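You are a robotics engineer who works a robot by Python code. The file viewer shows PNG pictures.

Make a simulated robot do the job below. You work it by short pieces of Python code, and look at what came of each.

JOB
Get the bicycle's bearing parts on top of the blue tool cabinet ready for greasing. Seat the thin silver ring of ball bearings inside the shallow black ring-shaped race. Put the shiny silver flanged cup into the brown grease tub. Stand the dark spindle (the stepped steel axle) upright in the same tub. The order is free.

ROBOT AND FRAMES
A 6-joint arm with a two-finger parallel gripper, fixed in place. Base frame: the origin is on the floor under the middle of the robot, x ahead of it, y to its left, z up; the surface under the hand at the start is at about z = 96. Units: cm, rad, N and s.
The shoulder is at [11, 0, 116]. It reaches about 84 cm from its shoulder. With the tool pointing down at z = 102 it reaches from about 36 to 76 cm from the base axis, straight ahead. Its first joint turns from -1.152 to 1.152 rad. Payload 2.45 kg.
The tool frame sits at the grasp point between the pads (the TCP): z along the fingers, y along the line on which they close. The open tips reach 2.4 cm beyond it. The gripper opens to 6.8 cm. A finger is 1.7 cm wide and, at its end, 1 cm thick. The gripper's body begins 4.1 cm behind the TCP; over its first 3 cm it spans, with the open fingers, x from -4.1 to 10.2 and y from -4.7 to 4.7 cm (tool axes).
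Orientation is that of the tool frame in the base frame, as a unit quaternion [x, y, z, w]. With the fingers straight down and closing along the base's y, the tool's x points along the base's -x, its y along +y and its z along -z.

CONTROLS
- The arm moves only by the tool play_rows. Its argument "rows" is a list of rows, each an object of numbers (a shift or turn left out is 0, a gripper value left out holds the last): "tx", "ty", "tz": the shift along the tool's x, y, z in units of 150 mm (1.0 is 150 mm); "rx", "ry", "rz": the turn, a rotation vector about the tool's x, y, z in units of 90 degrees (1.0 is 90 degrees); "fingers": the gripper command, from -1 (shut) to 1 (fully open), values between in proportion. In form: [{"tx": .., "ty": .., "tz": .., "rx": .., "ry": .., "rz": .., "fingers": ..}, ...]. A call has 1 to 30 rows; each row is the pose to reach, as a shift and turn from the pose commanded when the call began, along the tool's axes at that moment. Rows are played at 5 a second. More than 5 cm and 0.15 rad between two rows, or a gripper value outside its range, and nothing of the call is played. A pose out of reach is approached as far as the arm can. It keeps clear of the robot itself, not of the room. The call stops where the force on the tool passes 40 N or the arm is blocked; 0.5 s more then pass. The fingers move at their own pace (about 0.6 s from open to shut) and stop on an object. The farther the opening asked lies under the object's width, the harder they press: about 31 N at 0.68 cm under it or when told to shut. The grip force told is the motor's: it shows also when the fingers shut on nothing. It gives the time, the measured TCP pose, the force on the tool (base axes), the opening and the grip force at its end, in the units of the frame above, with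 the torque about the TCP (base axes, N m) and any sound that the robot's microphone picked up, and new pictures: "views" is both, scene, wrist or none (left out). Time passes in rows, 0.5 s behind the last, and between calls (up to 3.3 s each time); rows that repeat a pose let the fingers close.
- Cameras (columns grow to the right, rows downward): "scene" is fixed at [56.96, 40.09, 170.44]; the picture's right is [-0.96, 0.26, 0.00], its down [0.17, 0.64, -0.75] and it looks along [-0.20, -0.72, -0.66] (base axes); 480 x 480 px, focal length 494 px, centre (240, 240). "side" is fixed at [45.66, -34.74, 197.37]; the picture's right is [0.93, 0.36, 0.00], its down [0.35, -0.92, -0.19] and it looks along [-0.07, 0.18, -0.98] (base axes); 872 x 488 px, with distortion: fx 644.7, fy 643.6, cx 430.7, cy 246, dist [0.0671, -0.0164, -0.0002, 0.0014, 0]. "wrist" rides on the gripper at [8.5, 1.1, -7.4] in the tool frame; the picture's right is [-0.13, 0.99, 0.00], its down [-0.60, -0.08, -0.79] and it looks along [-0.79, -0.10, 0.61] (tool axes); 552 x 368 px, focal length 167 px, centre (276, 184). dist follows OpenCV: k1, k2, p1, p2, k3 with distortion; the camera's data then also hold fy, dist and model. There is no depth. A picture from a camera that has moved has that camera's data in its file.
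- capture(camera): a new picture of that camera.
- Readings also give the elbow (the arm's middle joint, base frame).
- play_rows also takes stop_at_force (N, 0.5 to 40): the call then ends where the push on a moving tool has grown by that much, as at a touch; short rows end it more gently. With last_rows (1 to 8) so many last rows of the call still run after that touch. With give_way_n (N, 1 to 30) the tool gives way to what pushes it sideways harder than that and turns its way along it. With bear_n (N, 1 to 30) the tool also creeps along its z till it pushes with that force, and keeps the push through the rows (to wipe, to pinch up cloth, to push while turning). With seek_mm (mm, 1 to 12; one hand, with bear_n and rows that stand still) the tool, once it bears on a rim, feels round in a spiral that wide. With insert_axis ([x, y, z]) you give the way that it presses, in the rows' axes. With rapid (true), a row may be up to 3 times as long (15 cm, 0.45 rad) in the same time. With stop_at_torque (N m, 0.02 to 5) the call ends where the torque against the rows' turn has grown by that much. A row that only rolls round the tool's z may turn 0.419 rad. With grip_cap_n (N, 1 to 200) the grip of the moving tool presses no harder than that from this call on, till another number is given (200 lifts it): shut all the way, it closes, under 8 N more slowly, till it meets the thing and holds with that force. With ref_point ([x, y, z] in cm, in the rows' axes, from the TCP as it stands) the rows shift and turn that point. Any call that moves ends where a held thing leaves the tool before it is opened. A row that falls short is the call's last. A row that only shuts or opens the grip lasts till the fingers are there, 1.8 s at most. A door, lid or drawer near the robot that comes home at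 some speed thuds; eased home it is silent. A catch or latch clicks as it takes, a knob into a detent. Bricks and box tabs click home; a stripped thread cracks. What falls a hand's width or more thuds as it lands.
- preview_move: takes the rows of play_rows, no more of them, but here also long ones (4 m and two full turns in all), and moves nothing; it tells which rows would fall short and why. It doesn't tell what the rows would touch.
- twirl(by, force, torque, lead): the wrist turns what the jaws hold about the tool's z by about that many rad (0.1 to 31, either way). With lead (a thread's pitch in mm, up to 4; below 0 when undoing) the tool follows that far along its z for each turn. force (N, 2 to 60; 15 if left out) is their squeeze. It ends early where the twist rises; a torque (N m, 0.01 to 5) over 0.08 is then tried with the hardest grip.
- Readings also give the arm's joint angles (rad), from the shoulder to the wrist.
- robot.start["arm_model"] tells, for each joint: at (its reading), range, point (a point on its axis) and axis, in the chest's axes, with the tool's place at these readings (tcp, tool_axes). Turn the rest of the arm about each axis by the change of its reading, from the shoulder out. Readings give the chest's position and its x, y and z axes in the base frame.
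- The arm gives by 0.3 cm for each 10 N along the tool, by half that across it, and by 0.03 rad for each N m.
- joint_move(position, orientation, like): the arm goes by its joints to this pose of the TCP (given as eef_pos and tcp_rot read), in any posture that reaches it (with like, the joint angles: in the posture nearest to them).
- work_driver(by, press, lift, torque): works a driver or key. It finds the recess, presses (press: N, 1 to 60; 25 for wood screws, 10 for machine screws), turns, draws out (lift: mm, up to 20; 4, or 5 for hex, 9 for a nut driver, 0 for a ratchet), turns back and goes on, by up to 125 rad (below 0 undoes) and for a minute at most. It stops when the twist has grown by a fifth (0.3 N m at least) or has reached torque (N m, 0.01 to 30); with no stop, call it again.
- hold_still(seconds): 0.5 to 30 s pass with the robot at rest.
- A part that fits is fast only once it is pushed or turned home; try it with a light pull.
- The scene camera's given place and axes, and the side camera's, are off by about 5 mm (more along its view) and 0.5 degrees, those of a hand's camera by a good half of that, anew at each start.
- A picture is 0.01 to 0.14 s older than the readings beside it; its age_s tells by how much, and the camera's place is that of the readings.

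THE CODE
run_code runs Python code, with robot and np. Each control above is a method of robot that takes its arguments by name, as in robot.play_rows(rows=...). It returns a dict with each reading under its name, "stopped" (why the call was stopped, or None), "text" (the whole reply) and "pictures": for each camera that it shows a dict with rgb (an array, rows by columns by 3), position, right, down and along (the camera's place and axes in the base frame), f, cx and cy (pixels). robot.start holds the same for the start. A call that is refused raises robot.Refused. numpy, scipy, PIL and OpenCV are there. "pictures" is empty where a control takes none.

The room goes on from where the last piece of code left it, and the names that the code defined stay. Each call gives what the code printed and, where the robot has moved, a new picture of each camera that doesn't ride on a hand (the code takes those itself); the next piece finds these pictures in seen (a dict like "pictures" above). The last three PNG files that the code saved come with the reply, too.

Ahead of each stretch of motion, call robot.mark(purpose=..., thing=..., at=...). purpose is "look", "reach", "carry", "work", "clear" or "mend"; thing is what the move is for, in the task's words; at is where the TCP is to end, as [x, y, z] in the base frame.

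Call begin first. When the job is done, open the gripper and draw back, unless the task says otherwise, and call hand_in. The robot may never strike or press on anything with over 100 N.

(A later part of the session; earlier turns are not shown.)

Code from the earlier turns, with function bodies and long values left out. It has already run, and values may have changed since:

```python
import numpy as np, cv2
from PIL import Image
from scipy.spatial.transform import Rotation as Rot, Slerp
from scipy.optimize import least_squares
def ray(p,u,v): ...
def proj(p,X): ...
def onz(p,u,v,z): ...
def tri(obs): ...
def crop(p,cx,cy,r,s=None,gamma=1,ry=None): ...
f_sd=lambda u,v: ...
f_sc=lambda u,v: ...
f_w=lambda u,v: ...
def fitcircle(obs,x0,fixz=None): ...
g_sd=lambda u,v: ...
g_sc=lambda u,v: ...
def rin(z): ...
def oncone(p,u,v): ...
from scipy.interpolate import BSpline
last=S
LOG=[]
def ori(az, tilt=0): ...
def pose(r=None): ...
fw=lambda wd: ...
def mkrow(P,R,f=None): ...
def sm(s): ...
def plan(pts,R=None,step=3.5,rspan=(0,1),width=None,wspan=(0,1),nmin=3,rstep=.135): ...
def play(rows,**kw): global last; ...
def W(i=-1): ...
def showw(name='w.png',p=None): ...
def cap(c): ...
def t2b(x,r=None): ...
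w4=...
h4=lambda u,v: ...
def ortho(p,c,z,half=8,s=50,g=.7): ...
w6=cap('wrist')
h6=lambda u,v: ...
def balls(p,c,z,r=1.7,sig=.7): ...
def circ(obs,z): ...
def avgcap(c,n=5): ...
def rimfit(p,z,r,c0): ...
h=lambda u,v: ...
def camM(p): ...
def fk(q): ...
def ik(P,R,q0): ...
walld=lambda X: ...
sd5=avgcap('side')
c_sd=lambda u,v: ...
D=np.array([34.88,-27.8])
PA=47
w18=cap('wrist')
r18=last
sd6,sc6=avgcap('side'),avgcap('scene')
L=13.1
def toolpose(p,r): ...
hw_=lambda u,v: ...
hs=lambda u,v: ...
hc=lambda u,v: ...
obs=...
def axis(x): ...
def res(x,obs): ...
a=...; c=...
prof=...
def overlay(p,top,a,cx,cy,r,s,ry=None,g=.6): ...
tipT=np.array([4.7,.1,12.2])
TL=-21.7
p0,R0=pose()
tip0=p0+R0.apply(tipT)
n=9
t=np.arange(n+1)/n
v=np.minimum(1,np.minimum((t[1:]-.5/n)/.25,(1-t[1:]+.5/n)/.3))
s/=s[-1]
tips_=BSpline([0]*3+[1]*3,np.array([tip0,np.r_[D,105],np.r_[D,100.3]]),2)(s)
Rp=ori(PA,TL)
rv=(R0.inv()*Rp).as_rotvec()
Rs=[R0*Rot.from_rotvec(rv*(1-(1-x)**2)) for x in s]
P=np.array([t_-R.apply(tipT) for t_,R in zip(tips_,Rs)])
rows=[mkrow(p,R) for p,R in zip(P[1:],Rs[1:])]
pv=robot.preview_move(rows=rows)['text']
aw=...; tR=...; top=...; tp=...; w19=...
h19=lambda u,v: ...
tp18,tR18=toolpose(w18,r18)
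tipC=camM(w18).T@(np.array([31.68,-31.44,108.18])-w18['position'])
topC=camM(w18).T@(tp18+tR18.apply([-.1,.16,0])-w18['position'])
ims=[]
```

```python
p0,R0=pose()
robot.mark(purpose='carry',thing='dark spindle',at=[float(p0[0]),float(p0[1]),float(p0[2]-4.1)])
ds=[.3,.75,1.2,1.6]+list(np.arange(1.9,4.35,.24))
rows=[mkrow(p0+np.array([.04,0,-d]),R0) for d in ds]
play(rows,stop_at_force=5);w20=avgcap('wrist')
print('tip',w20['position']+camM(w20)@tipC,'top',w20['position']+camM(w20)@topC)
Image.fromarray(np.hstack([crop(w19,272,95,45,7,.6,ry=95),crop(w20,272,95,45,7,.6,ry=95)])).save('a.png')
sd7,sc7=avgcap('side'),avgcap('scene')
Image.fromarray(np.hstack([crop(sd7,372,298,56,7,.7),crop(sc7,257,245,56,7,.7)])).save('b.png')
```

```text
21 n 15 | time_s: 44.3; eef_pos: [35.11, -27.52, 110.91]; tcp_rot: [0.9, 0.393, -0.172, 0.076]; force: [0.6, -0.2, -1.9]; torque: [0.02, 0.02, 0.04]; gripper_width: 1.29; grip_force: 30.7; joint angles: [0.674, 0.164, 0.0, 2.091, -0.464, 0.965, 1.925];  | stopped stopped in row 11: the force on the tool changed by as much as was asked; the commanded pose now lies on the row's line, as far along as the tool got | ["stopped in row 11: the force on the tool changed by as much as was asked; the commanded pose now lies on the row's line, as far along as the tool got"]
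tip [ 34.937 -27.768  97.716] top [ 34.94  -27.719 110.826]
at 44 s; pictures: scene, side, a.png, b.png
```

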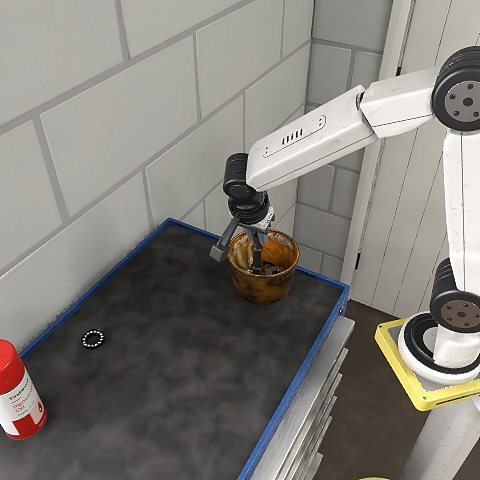

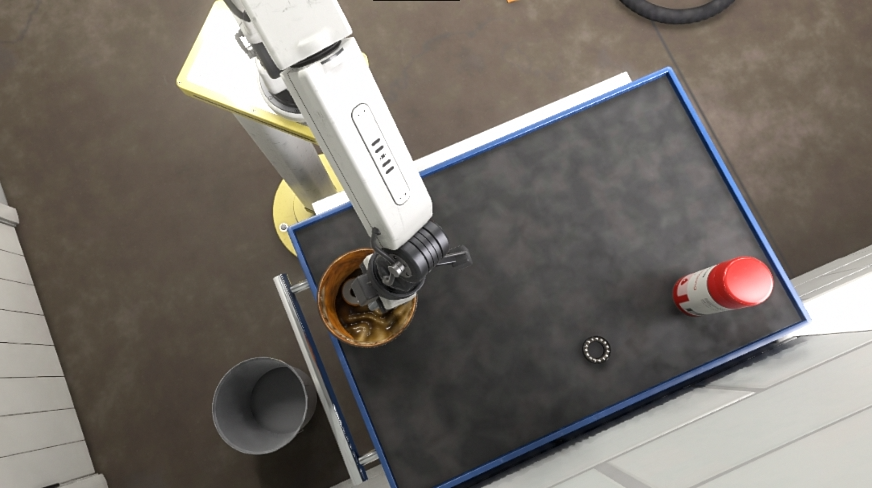

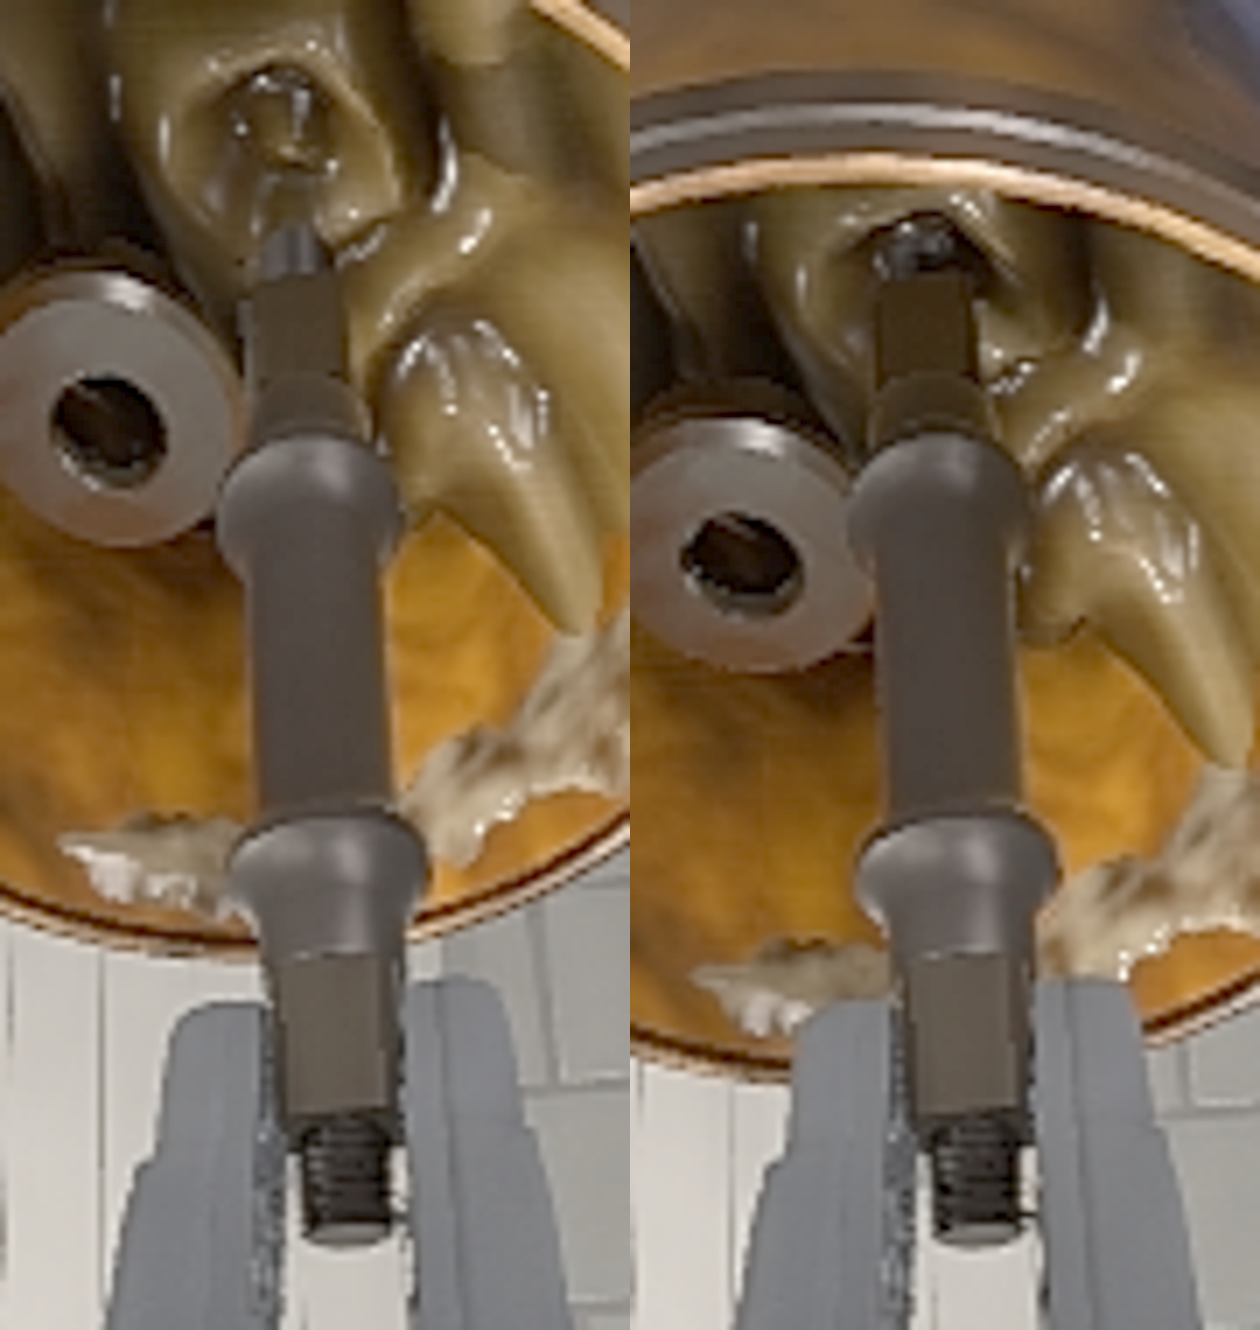

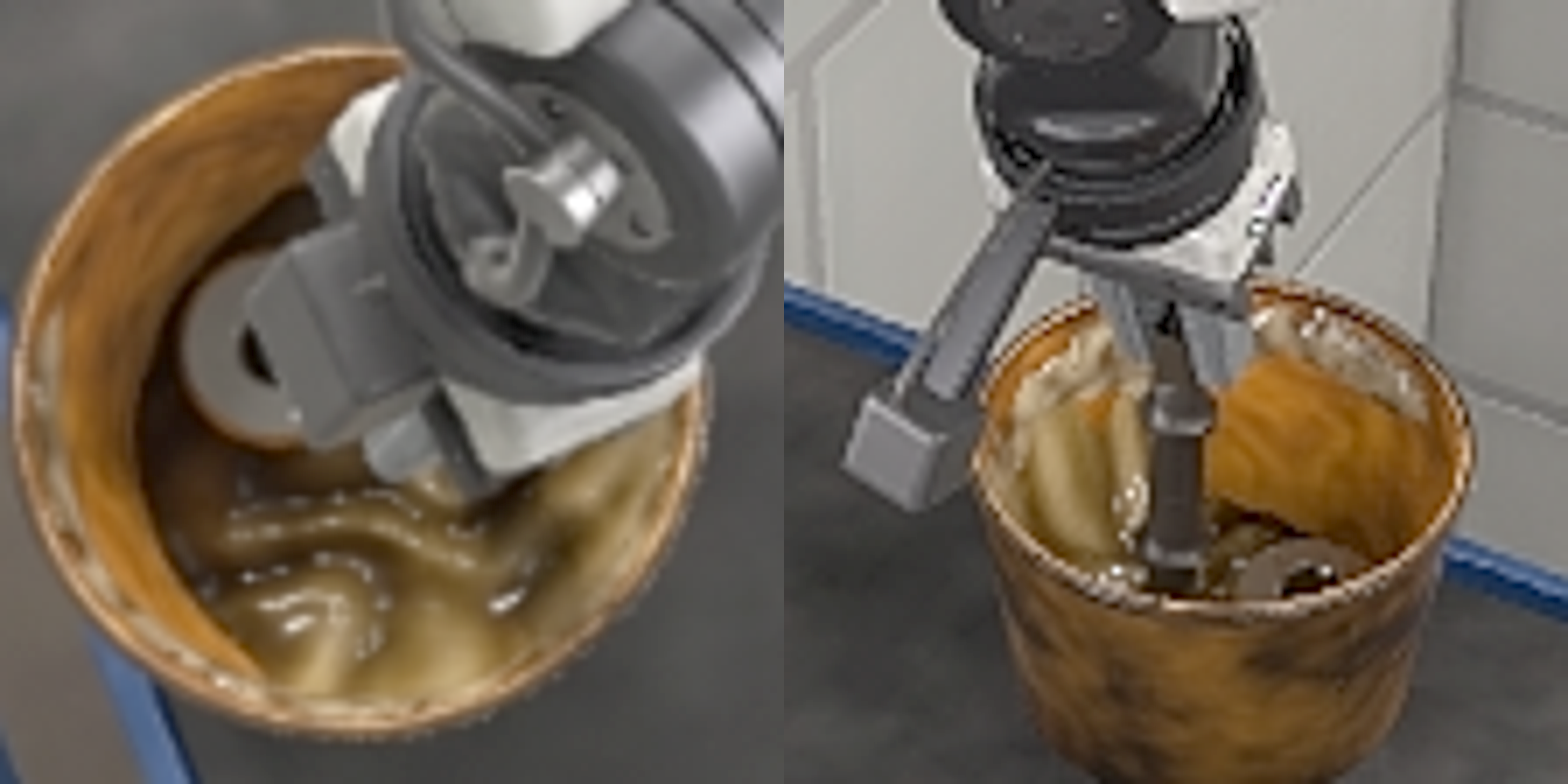

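```python
p0,R0=pose()
robot.mark(purpose='work',thing='dark spindle',at=[float(p0[0]),float(p0[1]),float(p0[2]-1.5)])
rows=[mkrow(p0+np.array([0,0,-d]),R0) for d in np.arange(.14,1.9,.14)]
play(rows,stop_at_force=14);w21=avgcap('wrist')
print('tip',w21['position']+camM(w21)@tipC,'top',w21['position']+camM(w21)@topC)
Image.fromarray(np.hstack([crop(w20,272,95,45,7,.6,ry=95),crop(w21,272,95,45,7,.6,ry=95)])).save('a.png')
sd7,sc7=avgcap('side'),avgcap('scene')
Image.fromarray(np.hstack([crop(sd7,372,298,56,7,.7),crop(sc7,257,245,56,7,.7)])).save('b.png')
```

```text
22 n 13 | time_s: 46.0; eef_pos: [35.15, -27.57, 110.82]; tcp_rot: [0.9, 0.393, -0.171, 0.077]; force: [0.4, 0.1, -0.9]; torque: [0.0, -0.05, 0.01]; gripper_width: 1.28; grip_force: 31.1; joint angles: [0.674, 0.168, 0.0, 2.089, -0.464, 0.963, 1.927];  | stopped stopped in row 6: the force on the tool changed by as much as was asked; the commanded pose now lies on the row's line, as far along as the tool got | ["stopped in row 6: the force on the tool changed by as much as was asked; the commanded pose now lies on the row's line, as far along as the tool got"]
tip [ 35.17  -27.873  97.776] top [ 35.137 -27.84  110.886]
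at 46 s; pictures: scene, side, a.png, b.png
```

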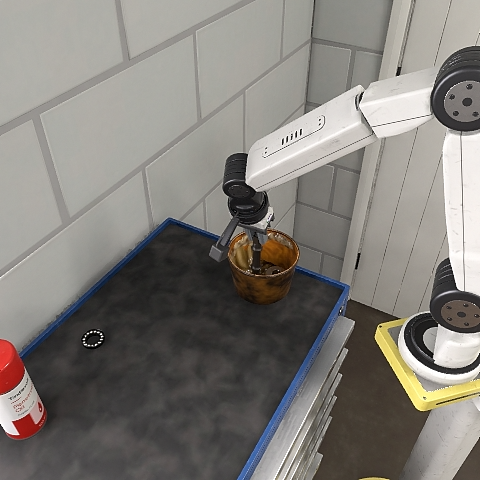

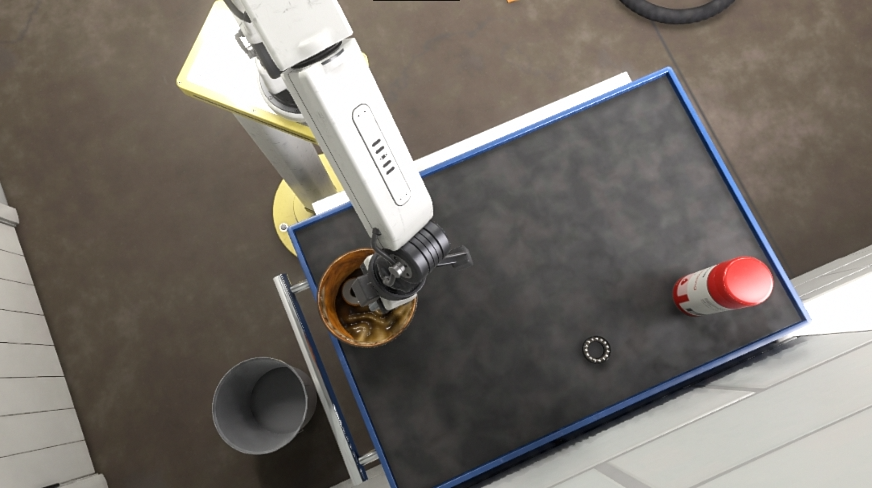

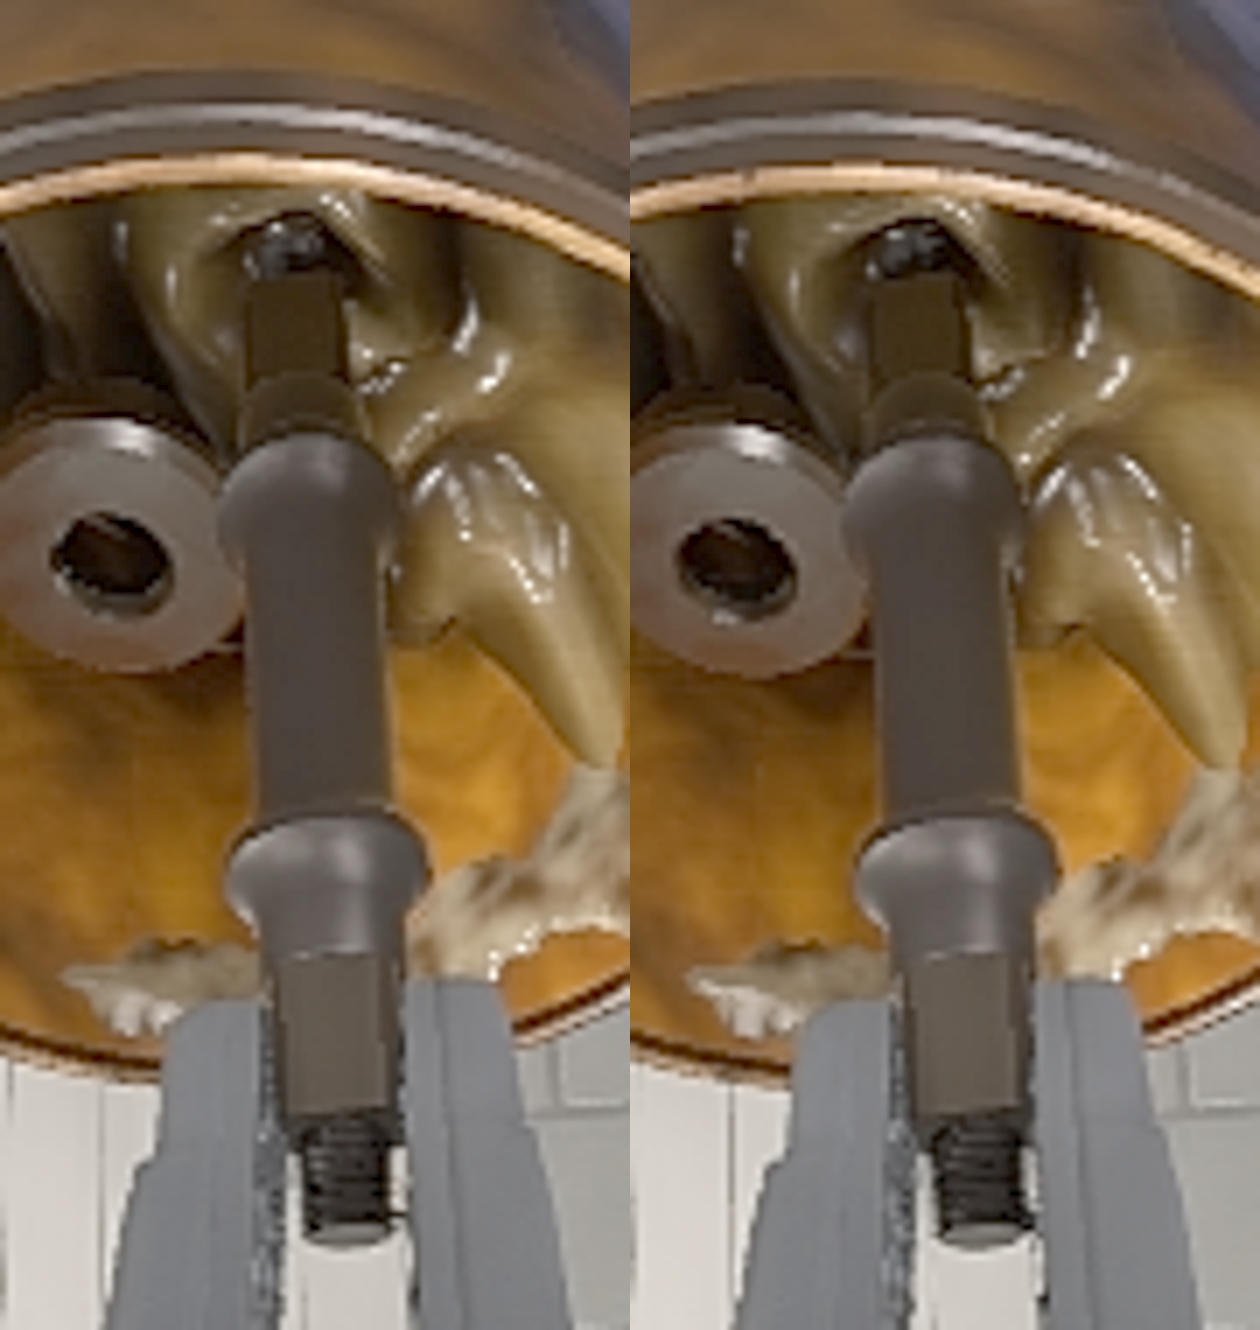

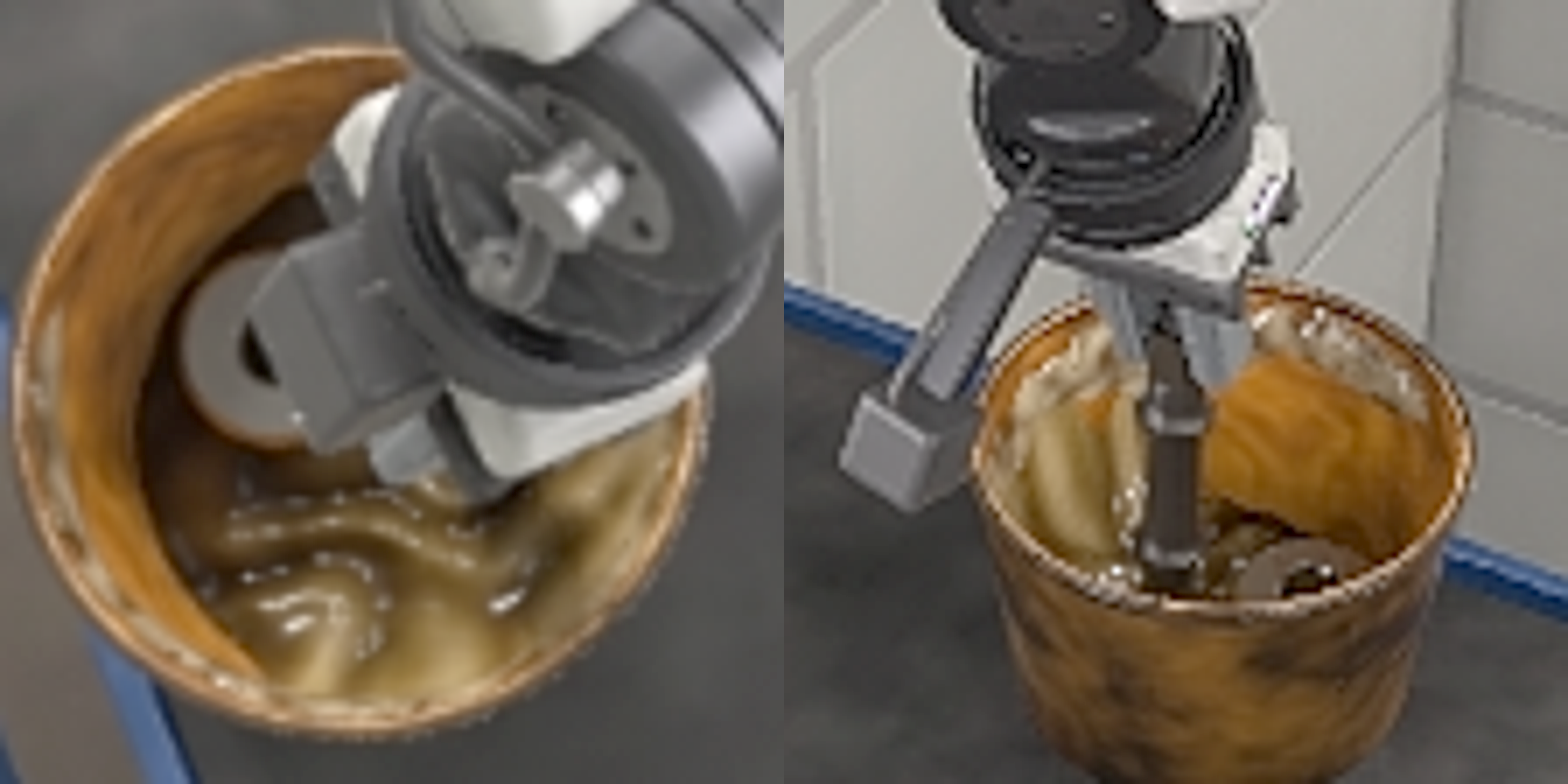

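```python
Image.fromarray(np.hstack([crop(w6,300,26,32,10,.7),crop(w19,242,58,32,10,.7)])).save('a.png')
Image.fromarray(crop(w21,272,105,40,9,.6,ry=85)).save('b.png')
Image.fromarray(np.hstack([crop(w19,268,30,24,15,.5),crop(w21,268,40,24,15,.5)])).save('c.png')
for i in(1,5,9,14,21,22):
    r=LOG[i];print(i,r['eef_pos'],fk(r['joint angles'])[0],r['pictures']['wrist']['position']-pose(r)[1].apply([8.48,1.07,-7.36]))
```

```text
1 [53.07, -4.71, 98.73] [52.981 -4.677 98.776] [53.085 -4.807 98.721]
5 [30.86, -27.5, 100.27] [ 30.642 -27.416 100.398] [ 30.801 -27.398 100.311]
9 [45.67, -37.15, 98.36] [ 45.556 -37.189  98.528] [ 45.683 -37.176  98.369]
14 [68.4, -22.15, 99.54] [ 68.236 -22.196  99.642] [ 68.422 -22.149  99.394]
21 [35.11, -27.52, 110.91] [ 34.936 -27.552 110.911] [ 35.027 -27.593 110.771]
22 [35.15, -27.57, 110.82] [ 35.008 -27.598 110.819] [ 35.231 -27.731 110.848]
at 46 s; pictures: a.png, b.png, c.png
```

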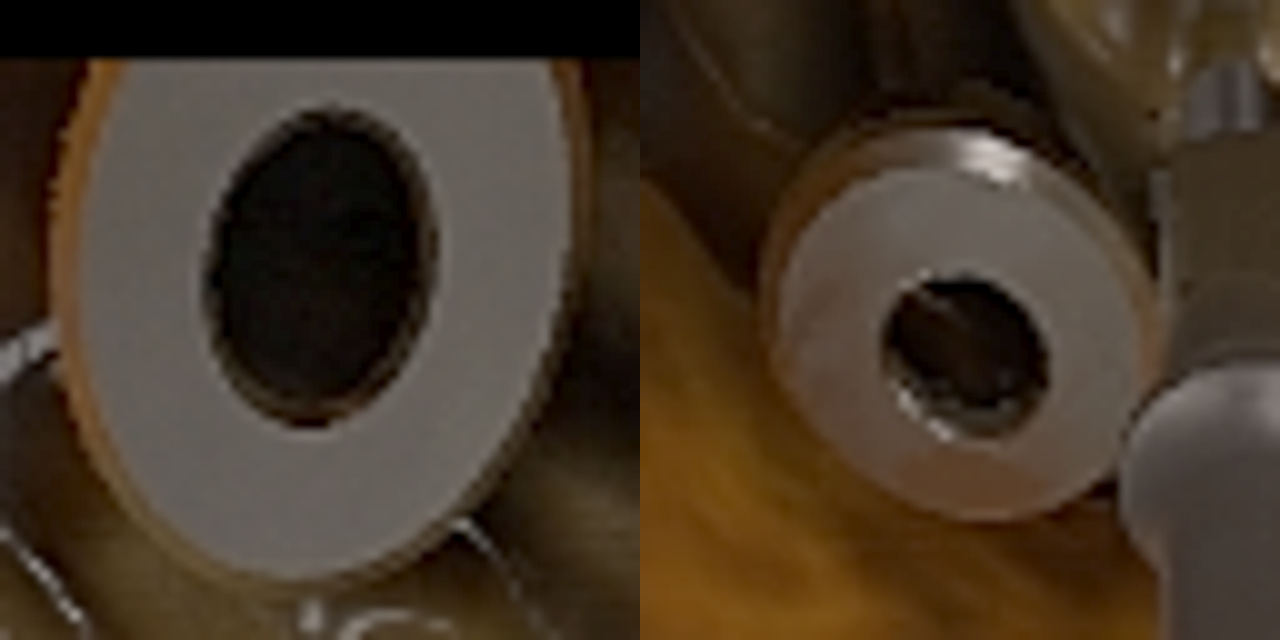

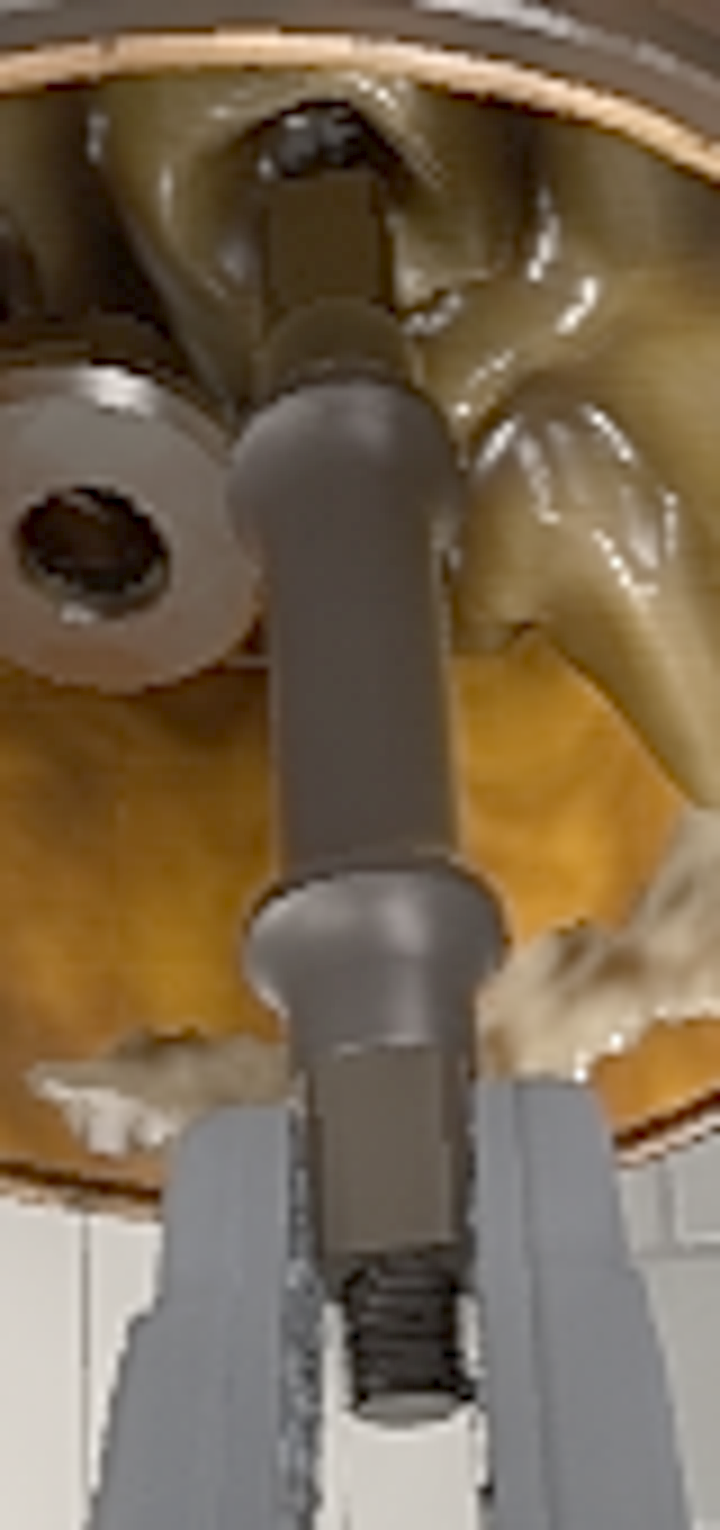

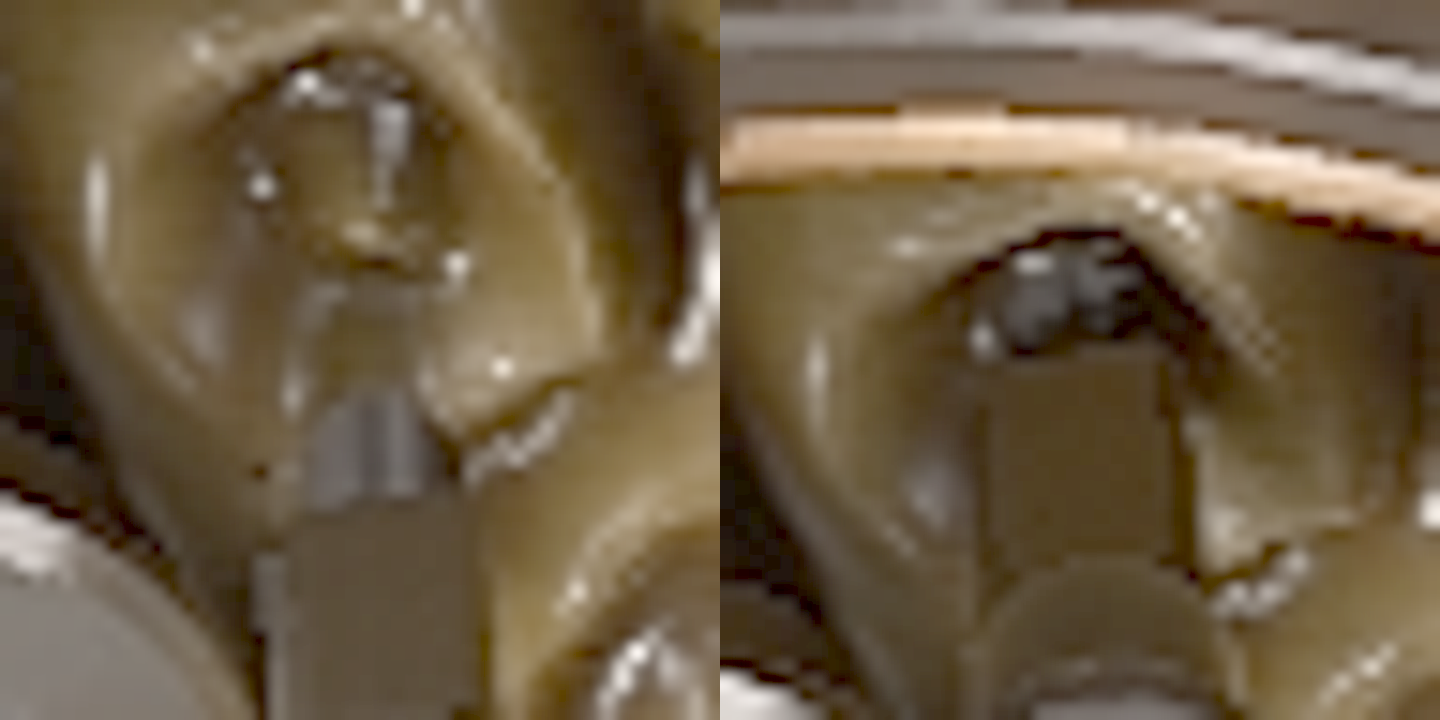

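```python
k6=lambda u,v:(w6,268+u/10,-6+v/10)
k19=lambda u,v:(w19,210+(u-640)/10,26+v/10)
o6=[k6(113,65),k6(80,270),k6(120,460),k6(200,550),k6(295,580),k6(400,545),k6(500,430),k6(567,230),k6(553,70)]
o19=[k19(920,165),k19(820,210),k19(778,310),k19(820,435),k19(900,502),k19(1000,523),k19(1090,485),k19(1143,370),k19(1110,270),k19(1030,195)]
def fit3(obs,r=None):
    def f(x):
        n=np.array([x[3],x[4],1.]);out=[]
        for p,u,v in obs:
            o_,d=ray(p,u,v);X=o_+d*((x[:3]-o_)@n)/(d@n);out.append(np.linalg.norm(X-x[:3])-(r or x[5]))
        return out
    s=least_squares(f,[30.7,-27.5,98.9,0,0,1.95]);return s.x,np.std(s.fun).round(3)
print(fit3(o6+o19),fit3(o19,1.95),fit3(o6,1.95))
k21=lambda u,v:(w21,232+u/9,20+v/9)
tp,tR=toolpose(w21,last)
tp=w21['position']-tR.apply([8.48,1.07,-7.36])
ob=[(k21(410,1407),0,1),(k21(376,945),4.12,1),(k21(346,482),8.98,1),(k21(318,160),L,.5)]
s_=least_squares(res,[0,0,0,1.19,0],args=(ob,));c,a=axis(s_.x);print(s_.x[:3],np.degrees(s_.x[3:]),s_.fun.round(1),'axis',tR.apply(a),'tip',tp+tR.apply(c+a*L))
# lean in the scene picture against a plumb line
top=tp+tR.apply(c)
im=overlay(sc7,top+[0,0,-.9],np.array([0,0,-1.]),257,255,26,22,g=.6)
Image.fromarray(im).save('a.png')
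```

```text
(array([ 30.63 , -27.483,  99.215,  -0.02 ,   0.032,   1.952]), np.float64(0.052)) (array([ 30.447, -27.515,  98.975,   0.013,   0.023,   1.95 ]), np.float64(0.012)) (array([ 30.539, -27.515,  99.735,  -0.036,   0.255,   1.95 ]), np.float64(0.014))
[-0.385  0.033  0.185] [66.954 -0.835] [-0.   0.1  0.1 -0.2 -0.2  0.3  0.2 -0.3] axis [ 0.009  0.025 -1.   ] tip [ 35.087 -27.735  97.723]
at 46 s; pictures: a.png
```

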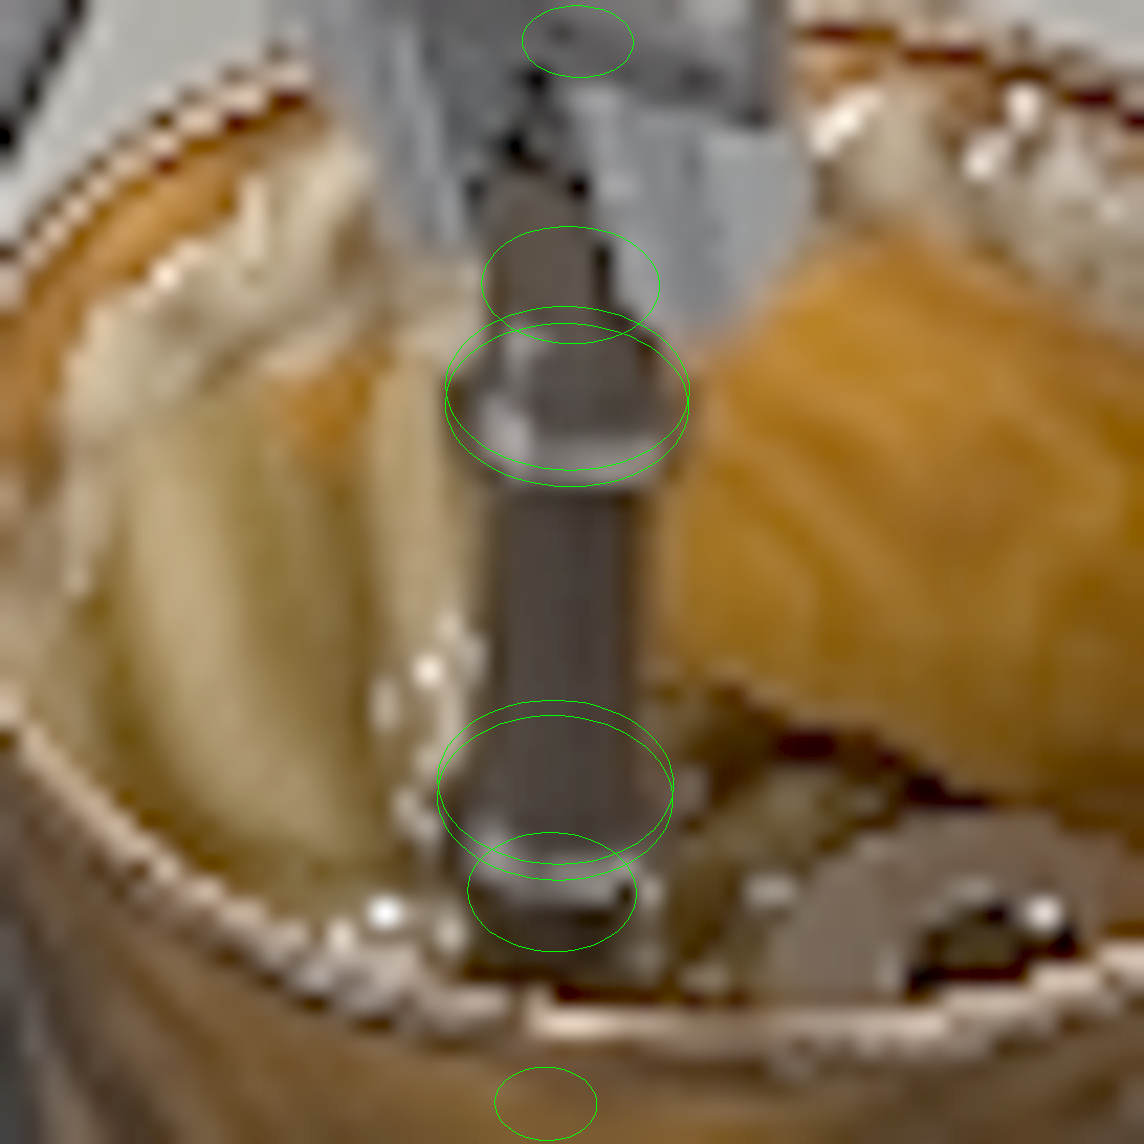

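```python
p0,R0=pose()
robot.mark(purpose='clear',thing='dark spindle',at=[40.0,-22.0,124.0])
play([{'fingers':fw(1.75)}]);w22a=W();w22=avgcap('wrist')
Image.fromarray(np.hstack([crop(p,272,95,36,7,.6,ry=95) for p in(w21,w22a,w22)])).save('a.png')
sd8,sc8=avgcap('side'),avgcap('scene')
Image.fromarray(np.hstack([crop(sd8,372,298,56,7,.7),crop(sc8,257,245,56,7,.7)])).save('b.png')
```

```text
23 n 1 | time_s: 46.6; eef_pos: [35.01, -27.57, 110.78]; tcp_rot: [0.9, 0.393, -0.171, 0.077]; force: [-0.1, 0.3, 0.5]; mean force: [-0.3, 0.1, -0.2]; torque: [0.0, -0.01, -0.02]; gripper_width: 1.8; grip_force: 0.0; joint angles: [0.674, 0.164, 0.0, 2.093, -0.464, 0.962, 1.927];  | stopped None | []
at 47 s; pictures: scene, side, a.png, b.png
```

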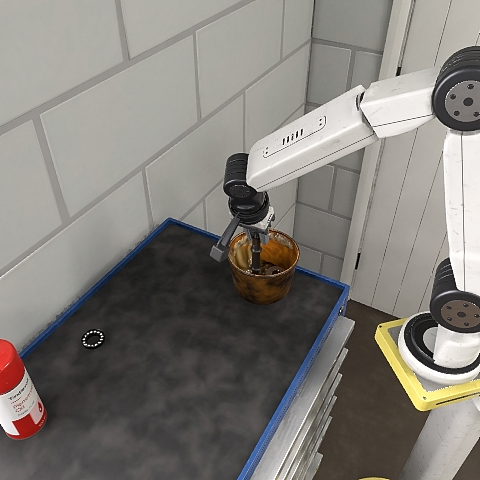

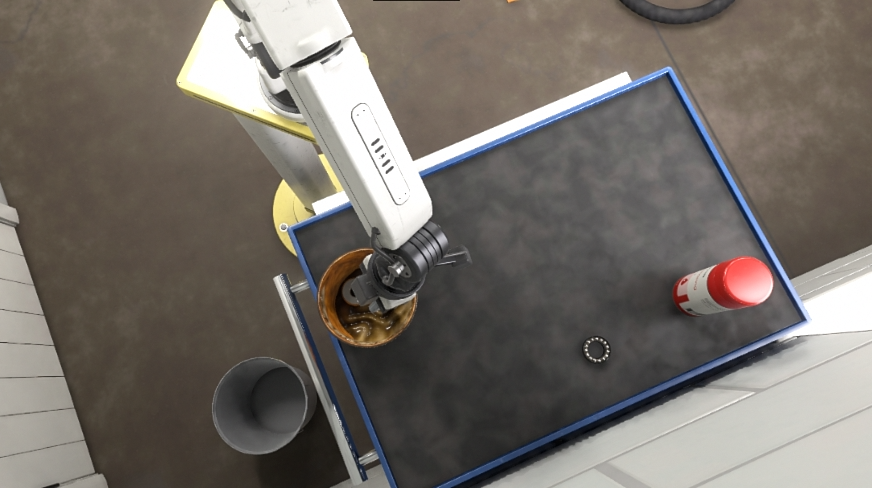

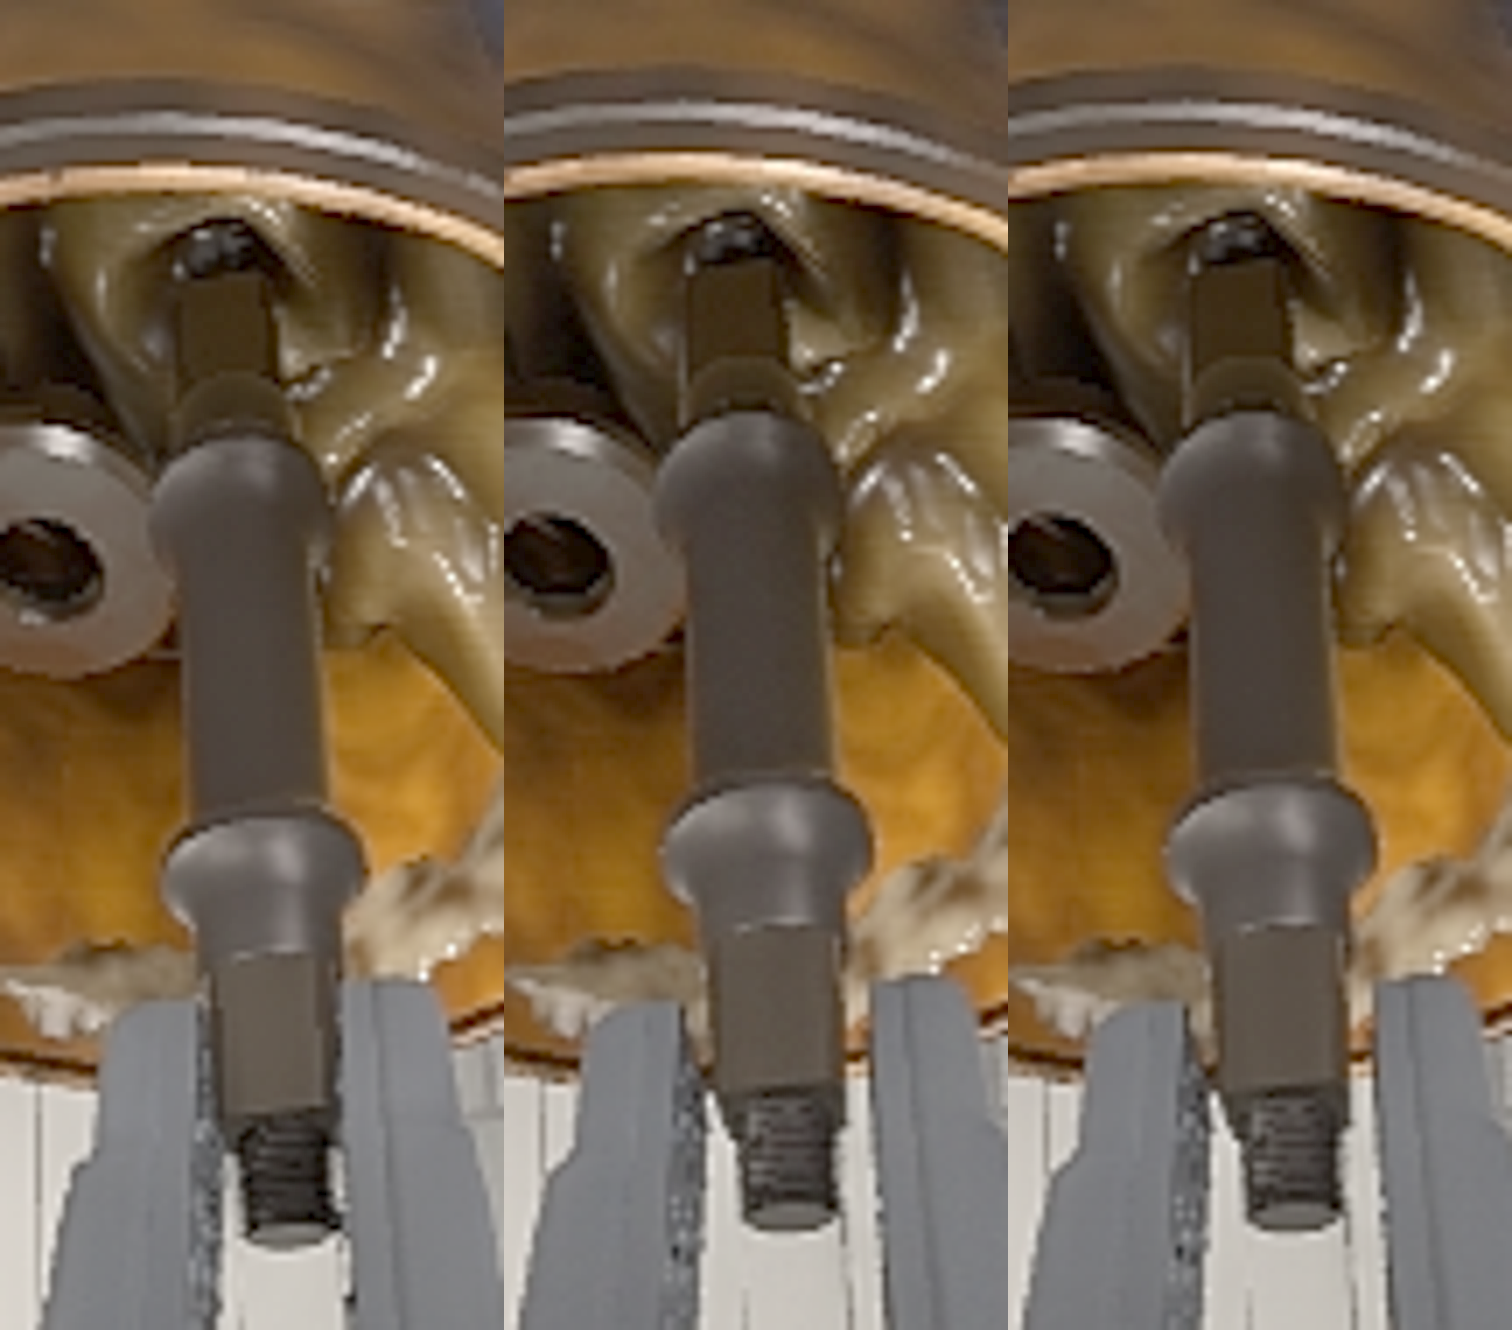

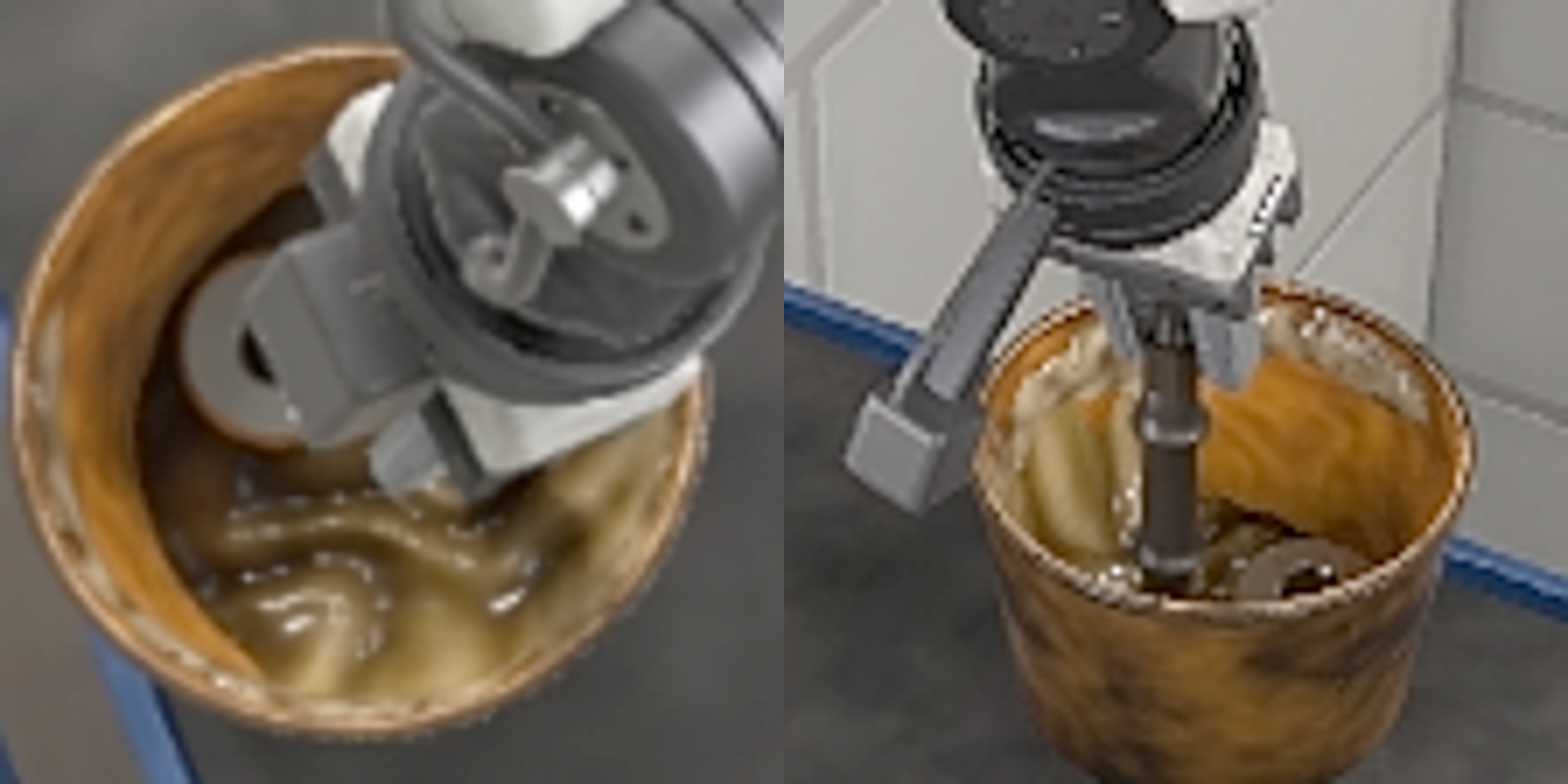

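```python
w23=avgcap('wrist')
g=lambda p:p['rgb'][110:180,255:295].astype(np.float32).mean(2)
sh,_=cv2.phaseCorrelate(g(w22),g(w23));print('shift px',sh)
if np.hypot(*sh)<.7:
    p0,R0=pose();back=-R0.apply([0,0,1])
    end=p0+back*7+np.array([4,4.3,8])
    robot.mark(purpose='clear',thing='dark spindle',at=[float(v) for v in end])
    rows,P,Rs=plan([p0+back*8,end],step=3)
    for r in rows:r['fingers']=1.0
    rows=[{'fingers':0.0},{'tz':-.05/15,'fingers':.6}]+rows
    print(robot.preview_move(rows=rows)['text'])
    play(rows)
w24=cap('wrist');showw(p=w24)
sd9,sc9=avgcap('side'),avgcap('scene')
Image.fromarray(np.hstack([crop(sd9,372,298,56,7,.7),crop(sc9,257,255,56,7,.7)])).save('b.png')
Image.fromarray(np.hstack([crop(sd9,596,350,20,18,.6),crop(sc9,93,339,20,18,.6)])).save('a.png')
```

```text
shift px (0.012021593876383463, -0.005898204816084274)
every row is in reach
24 n 10 | time_s: 49.5; eef_pos: [40.82, -21.37, 125.25]; tcp_rot: [0.9, 0.393, -0.171, 0.077]; force: [-0.3, -0.7, -0.3]; torque: [-0.04, 0.0, 0.0]; gripper_width: 6.75; grip_force: 0.1; joint angles: [0.45, 0.035, 0.0, 1.789, -0.365, 1.436, 1.937];  | stopped None | []
at 50 s; pictures: scene, side, w.png, b.png, a.png
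```

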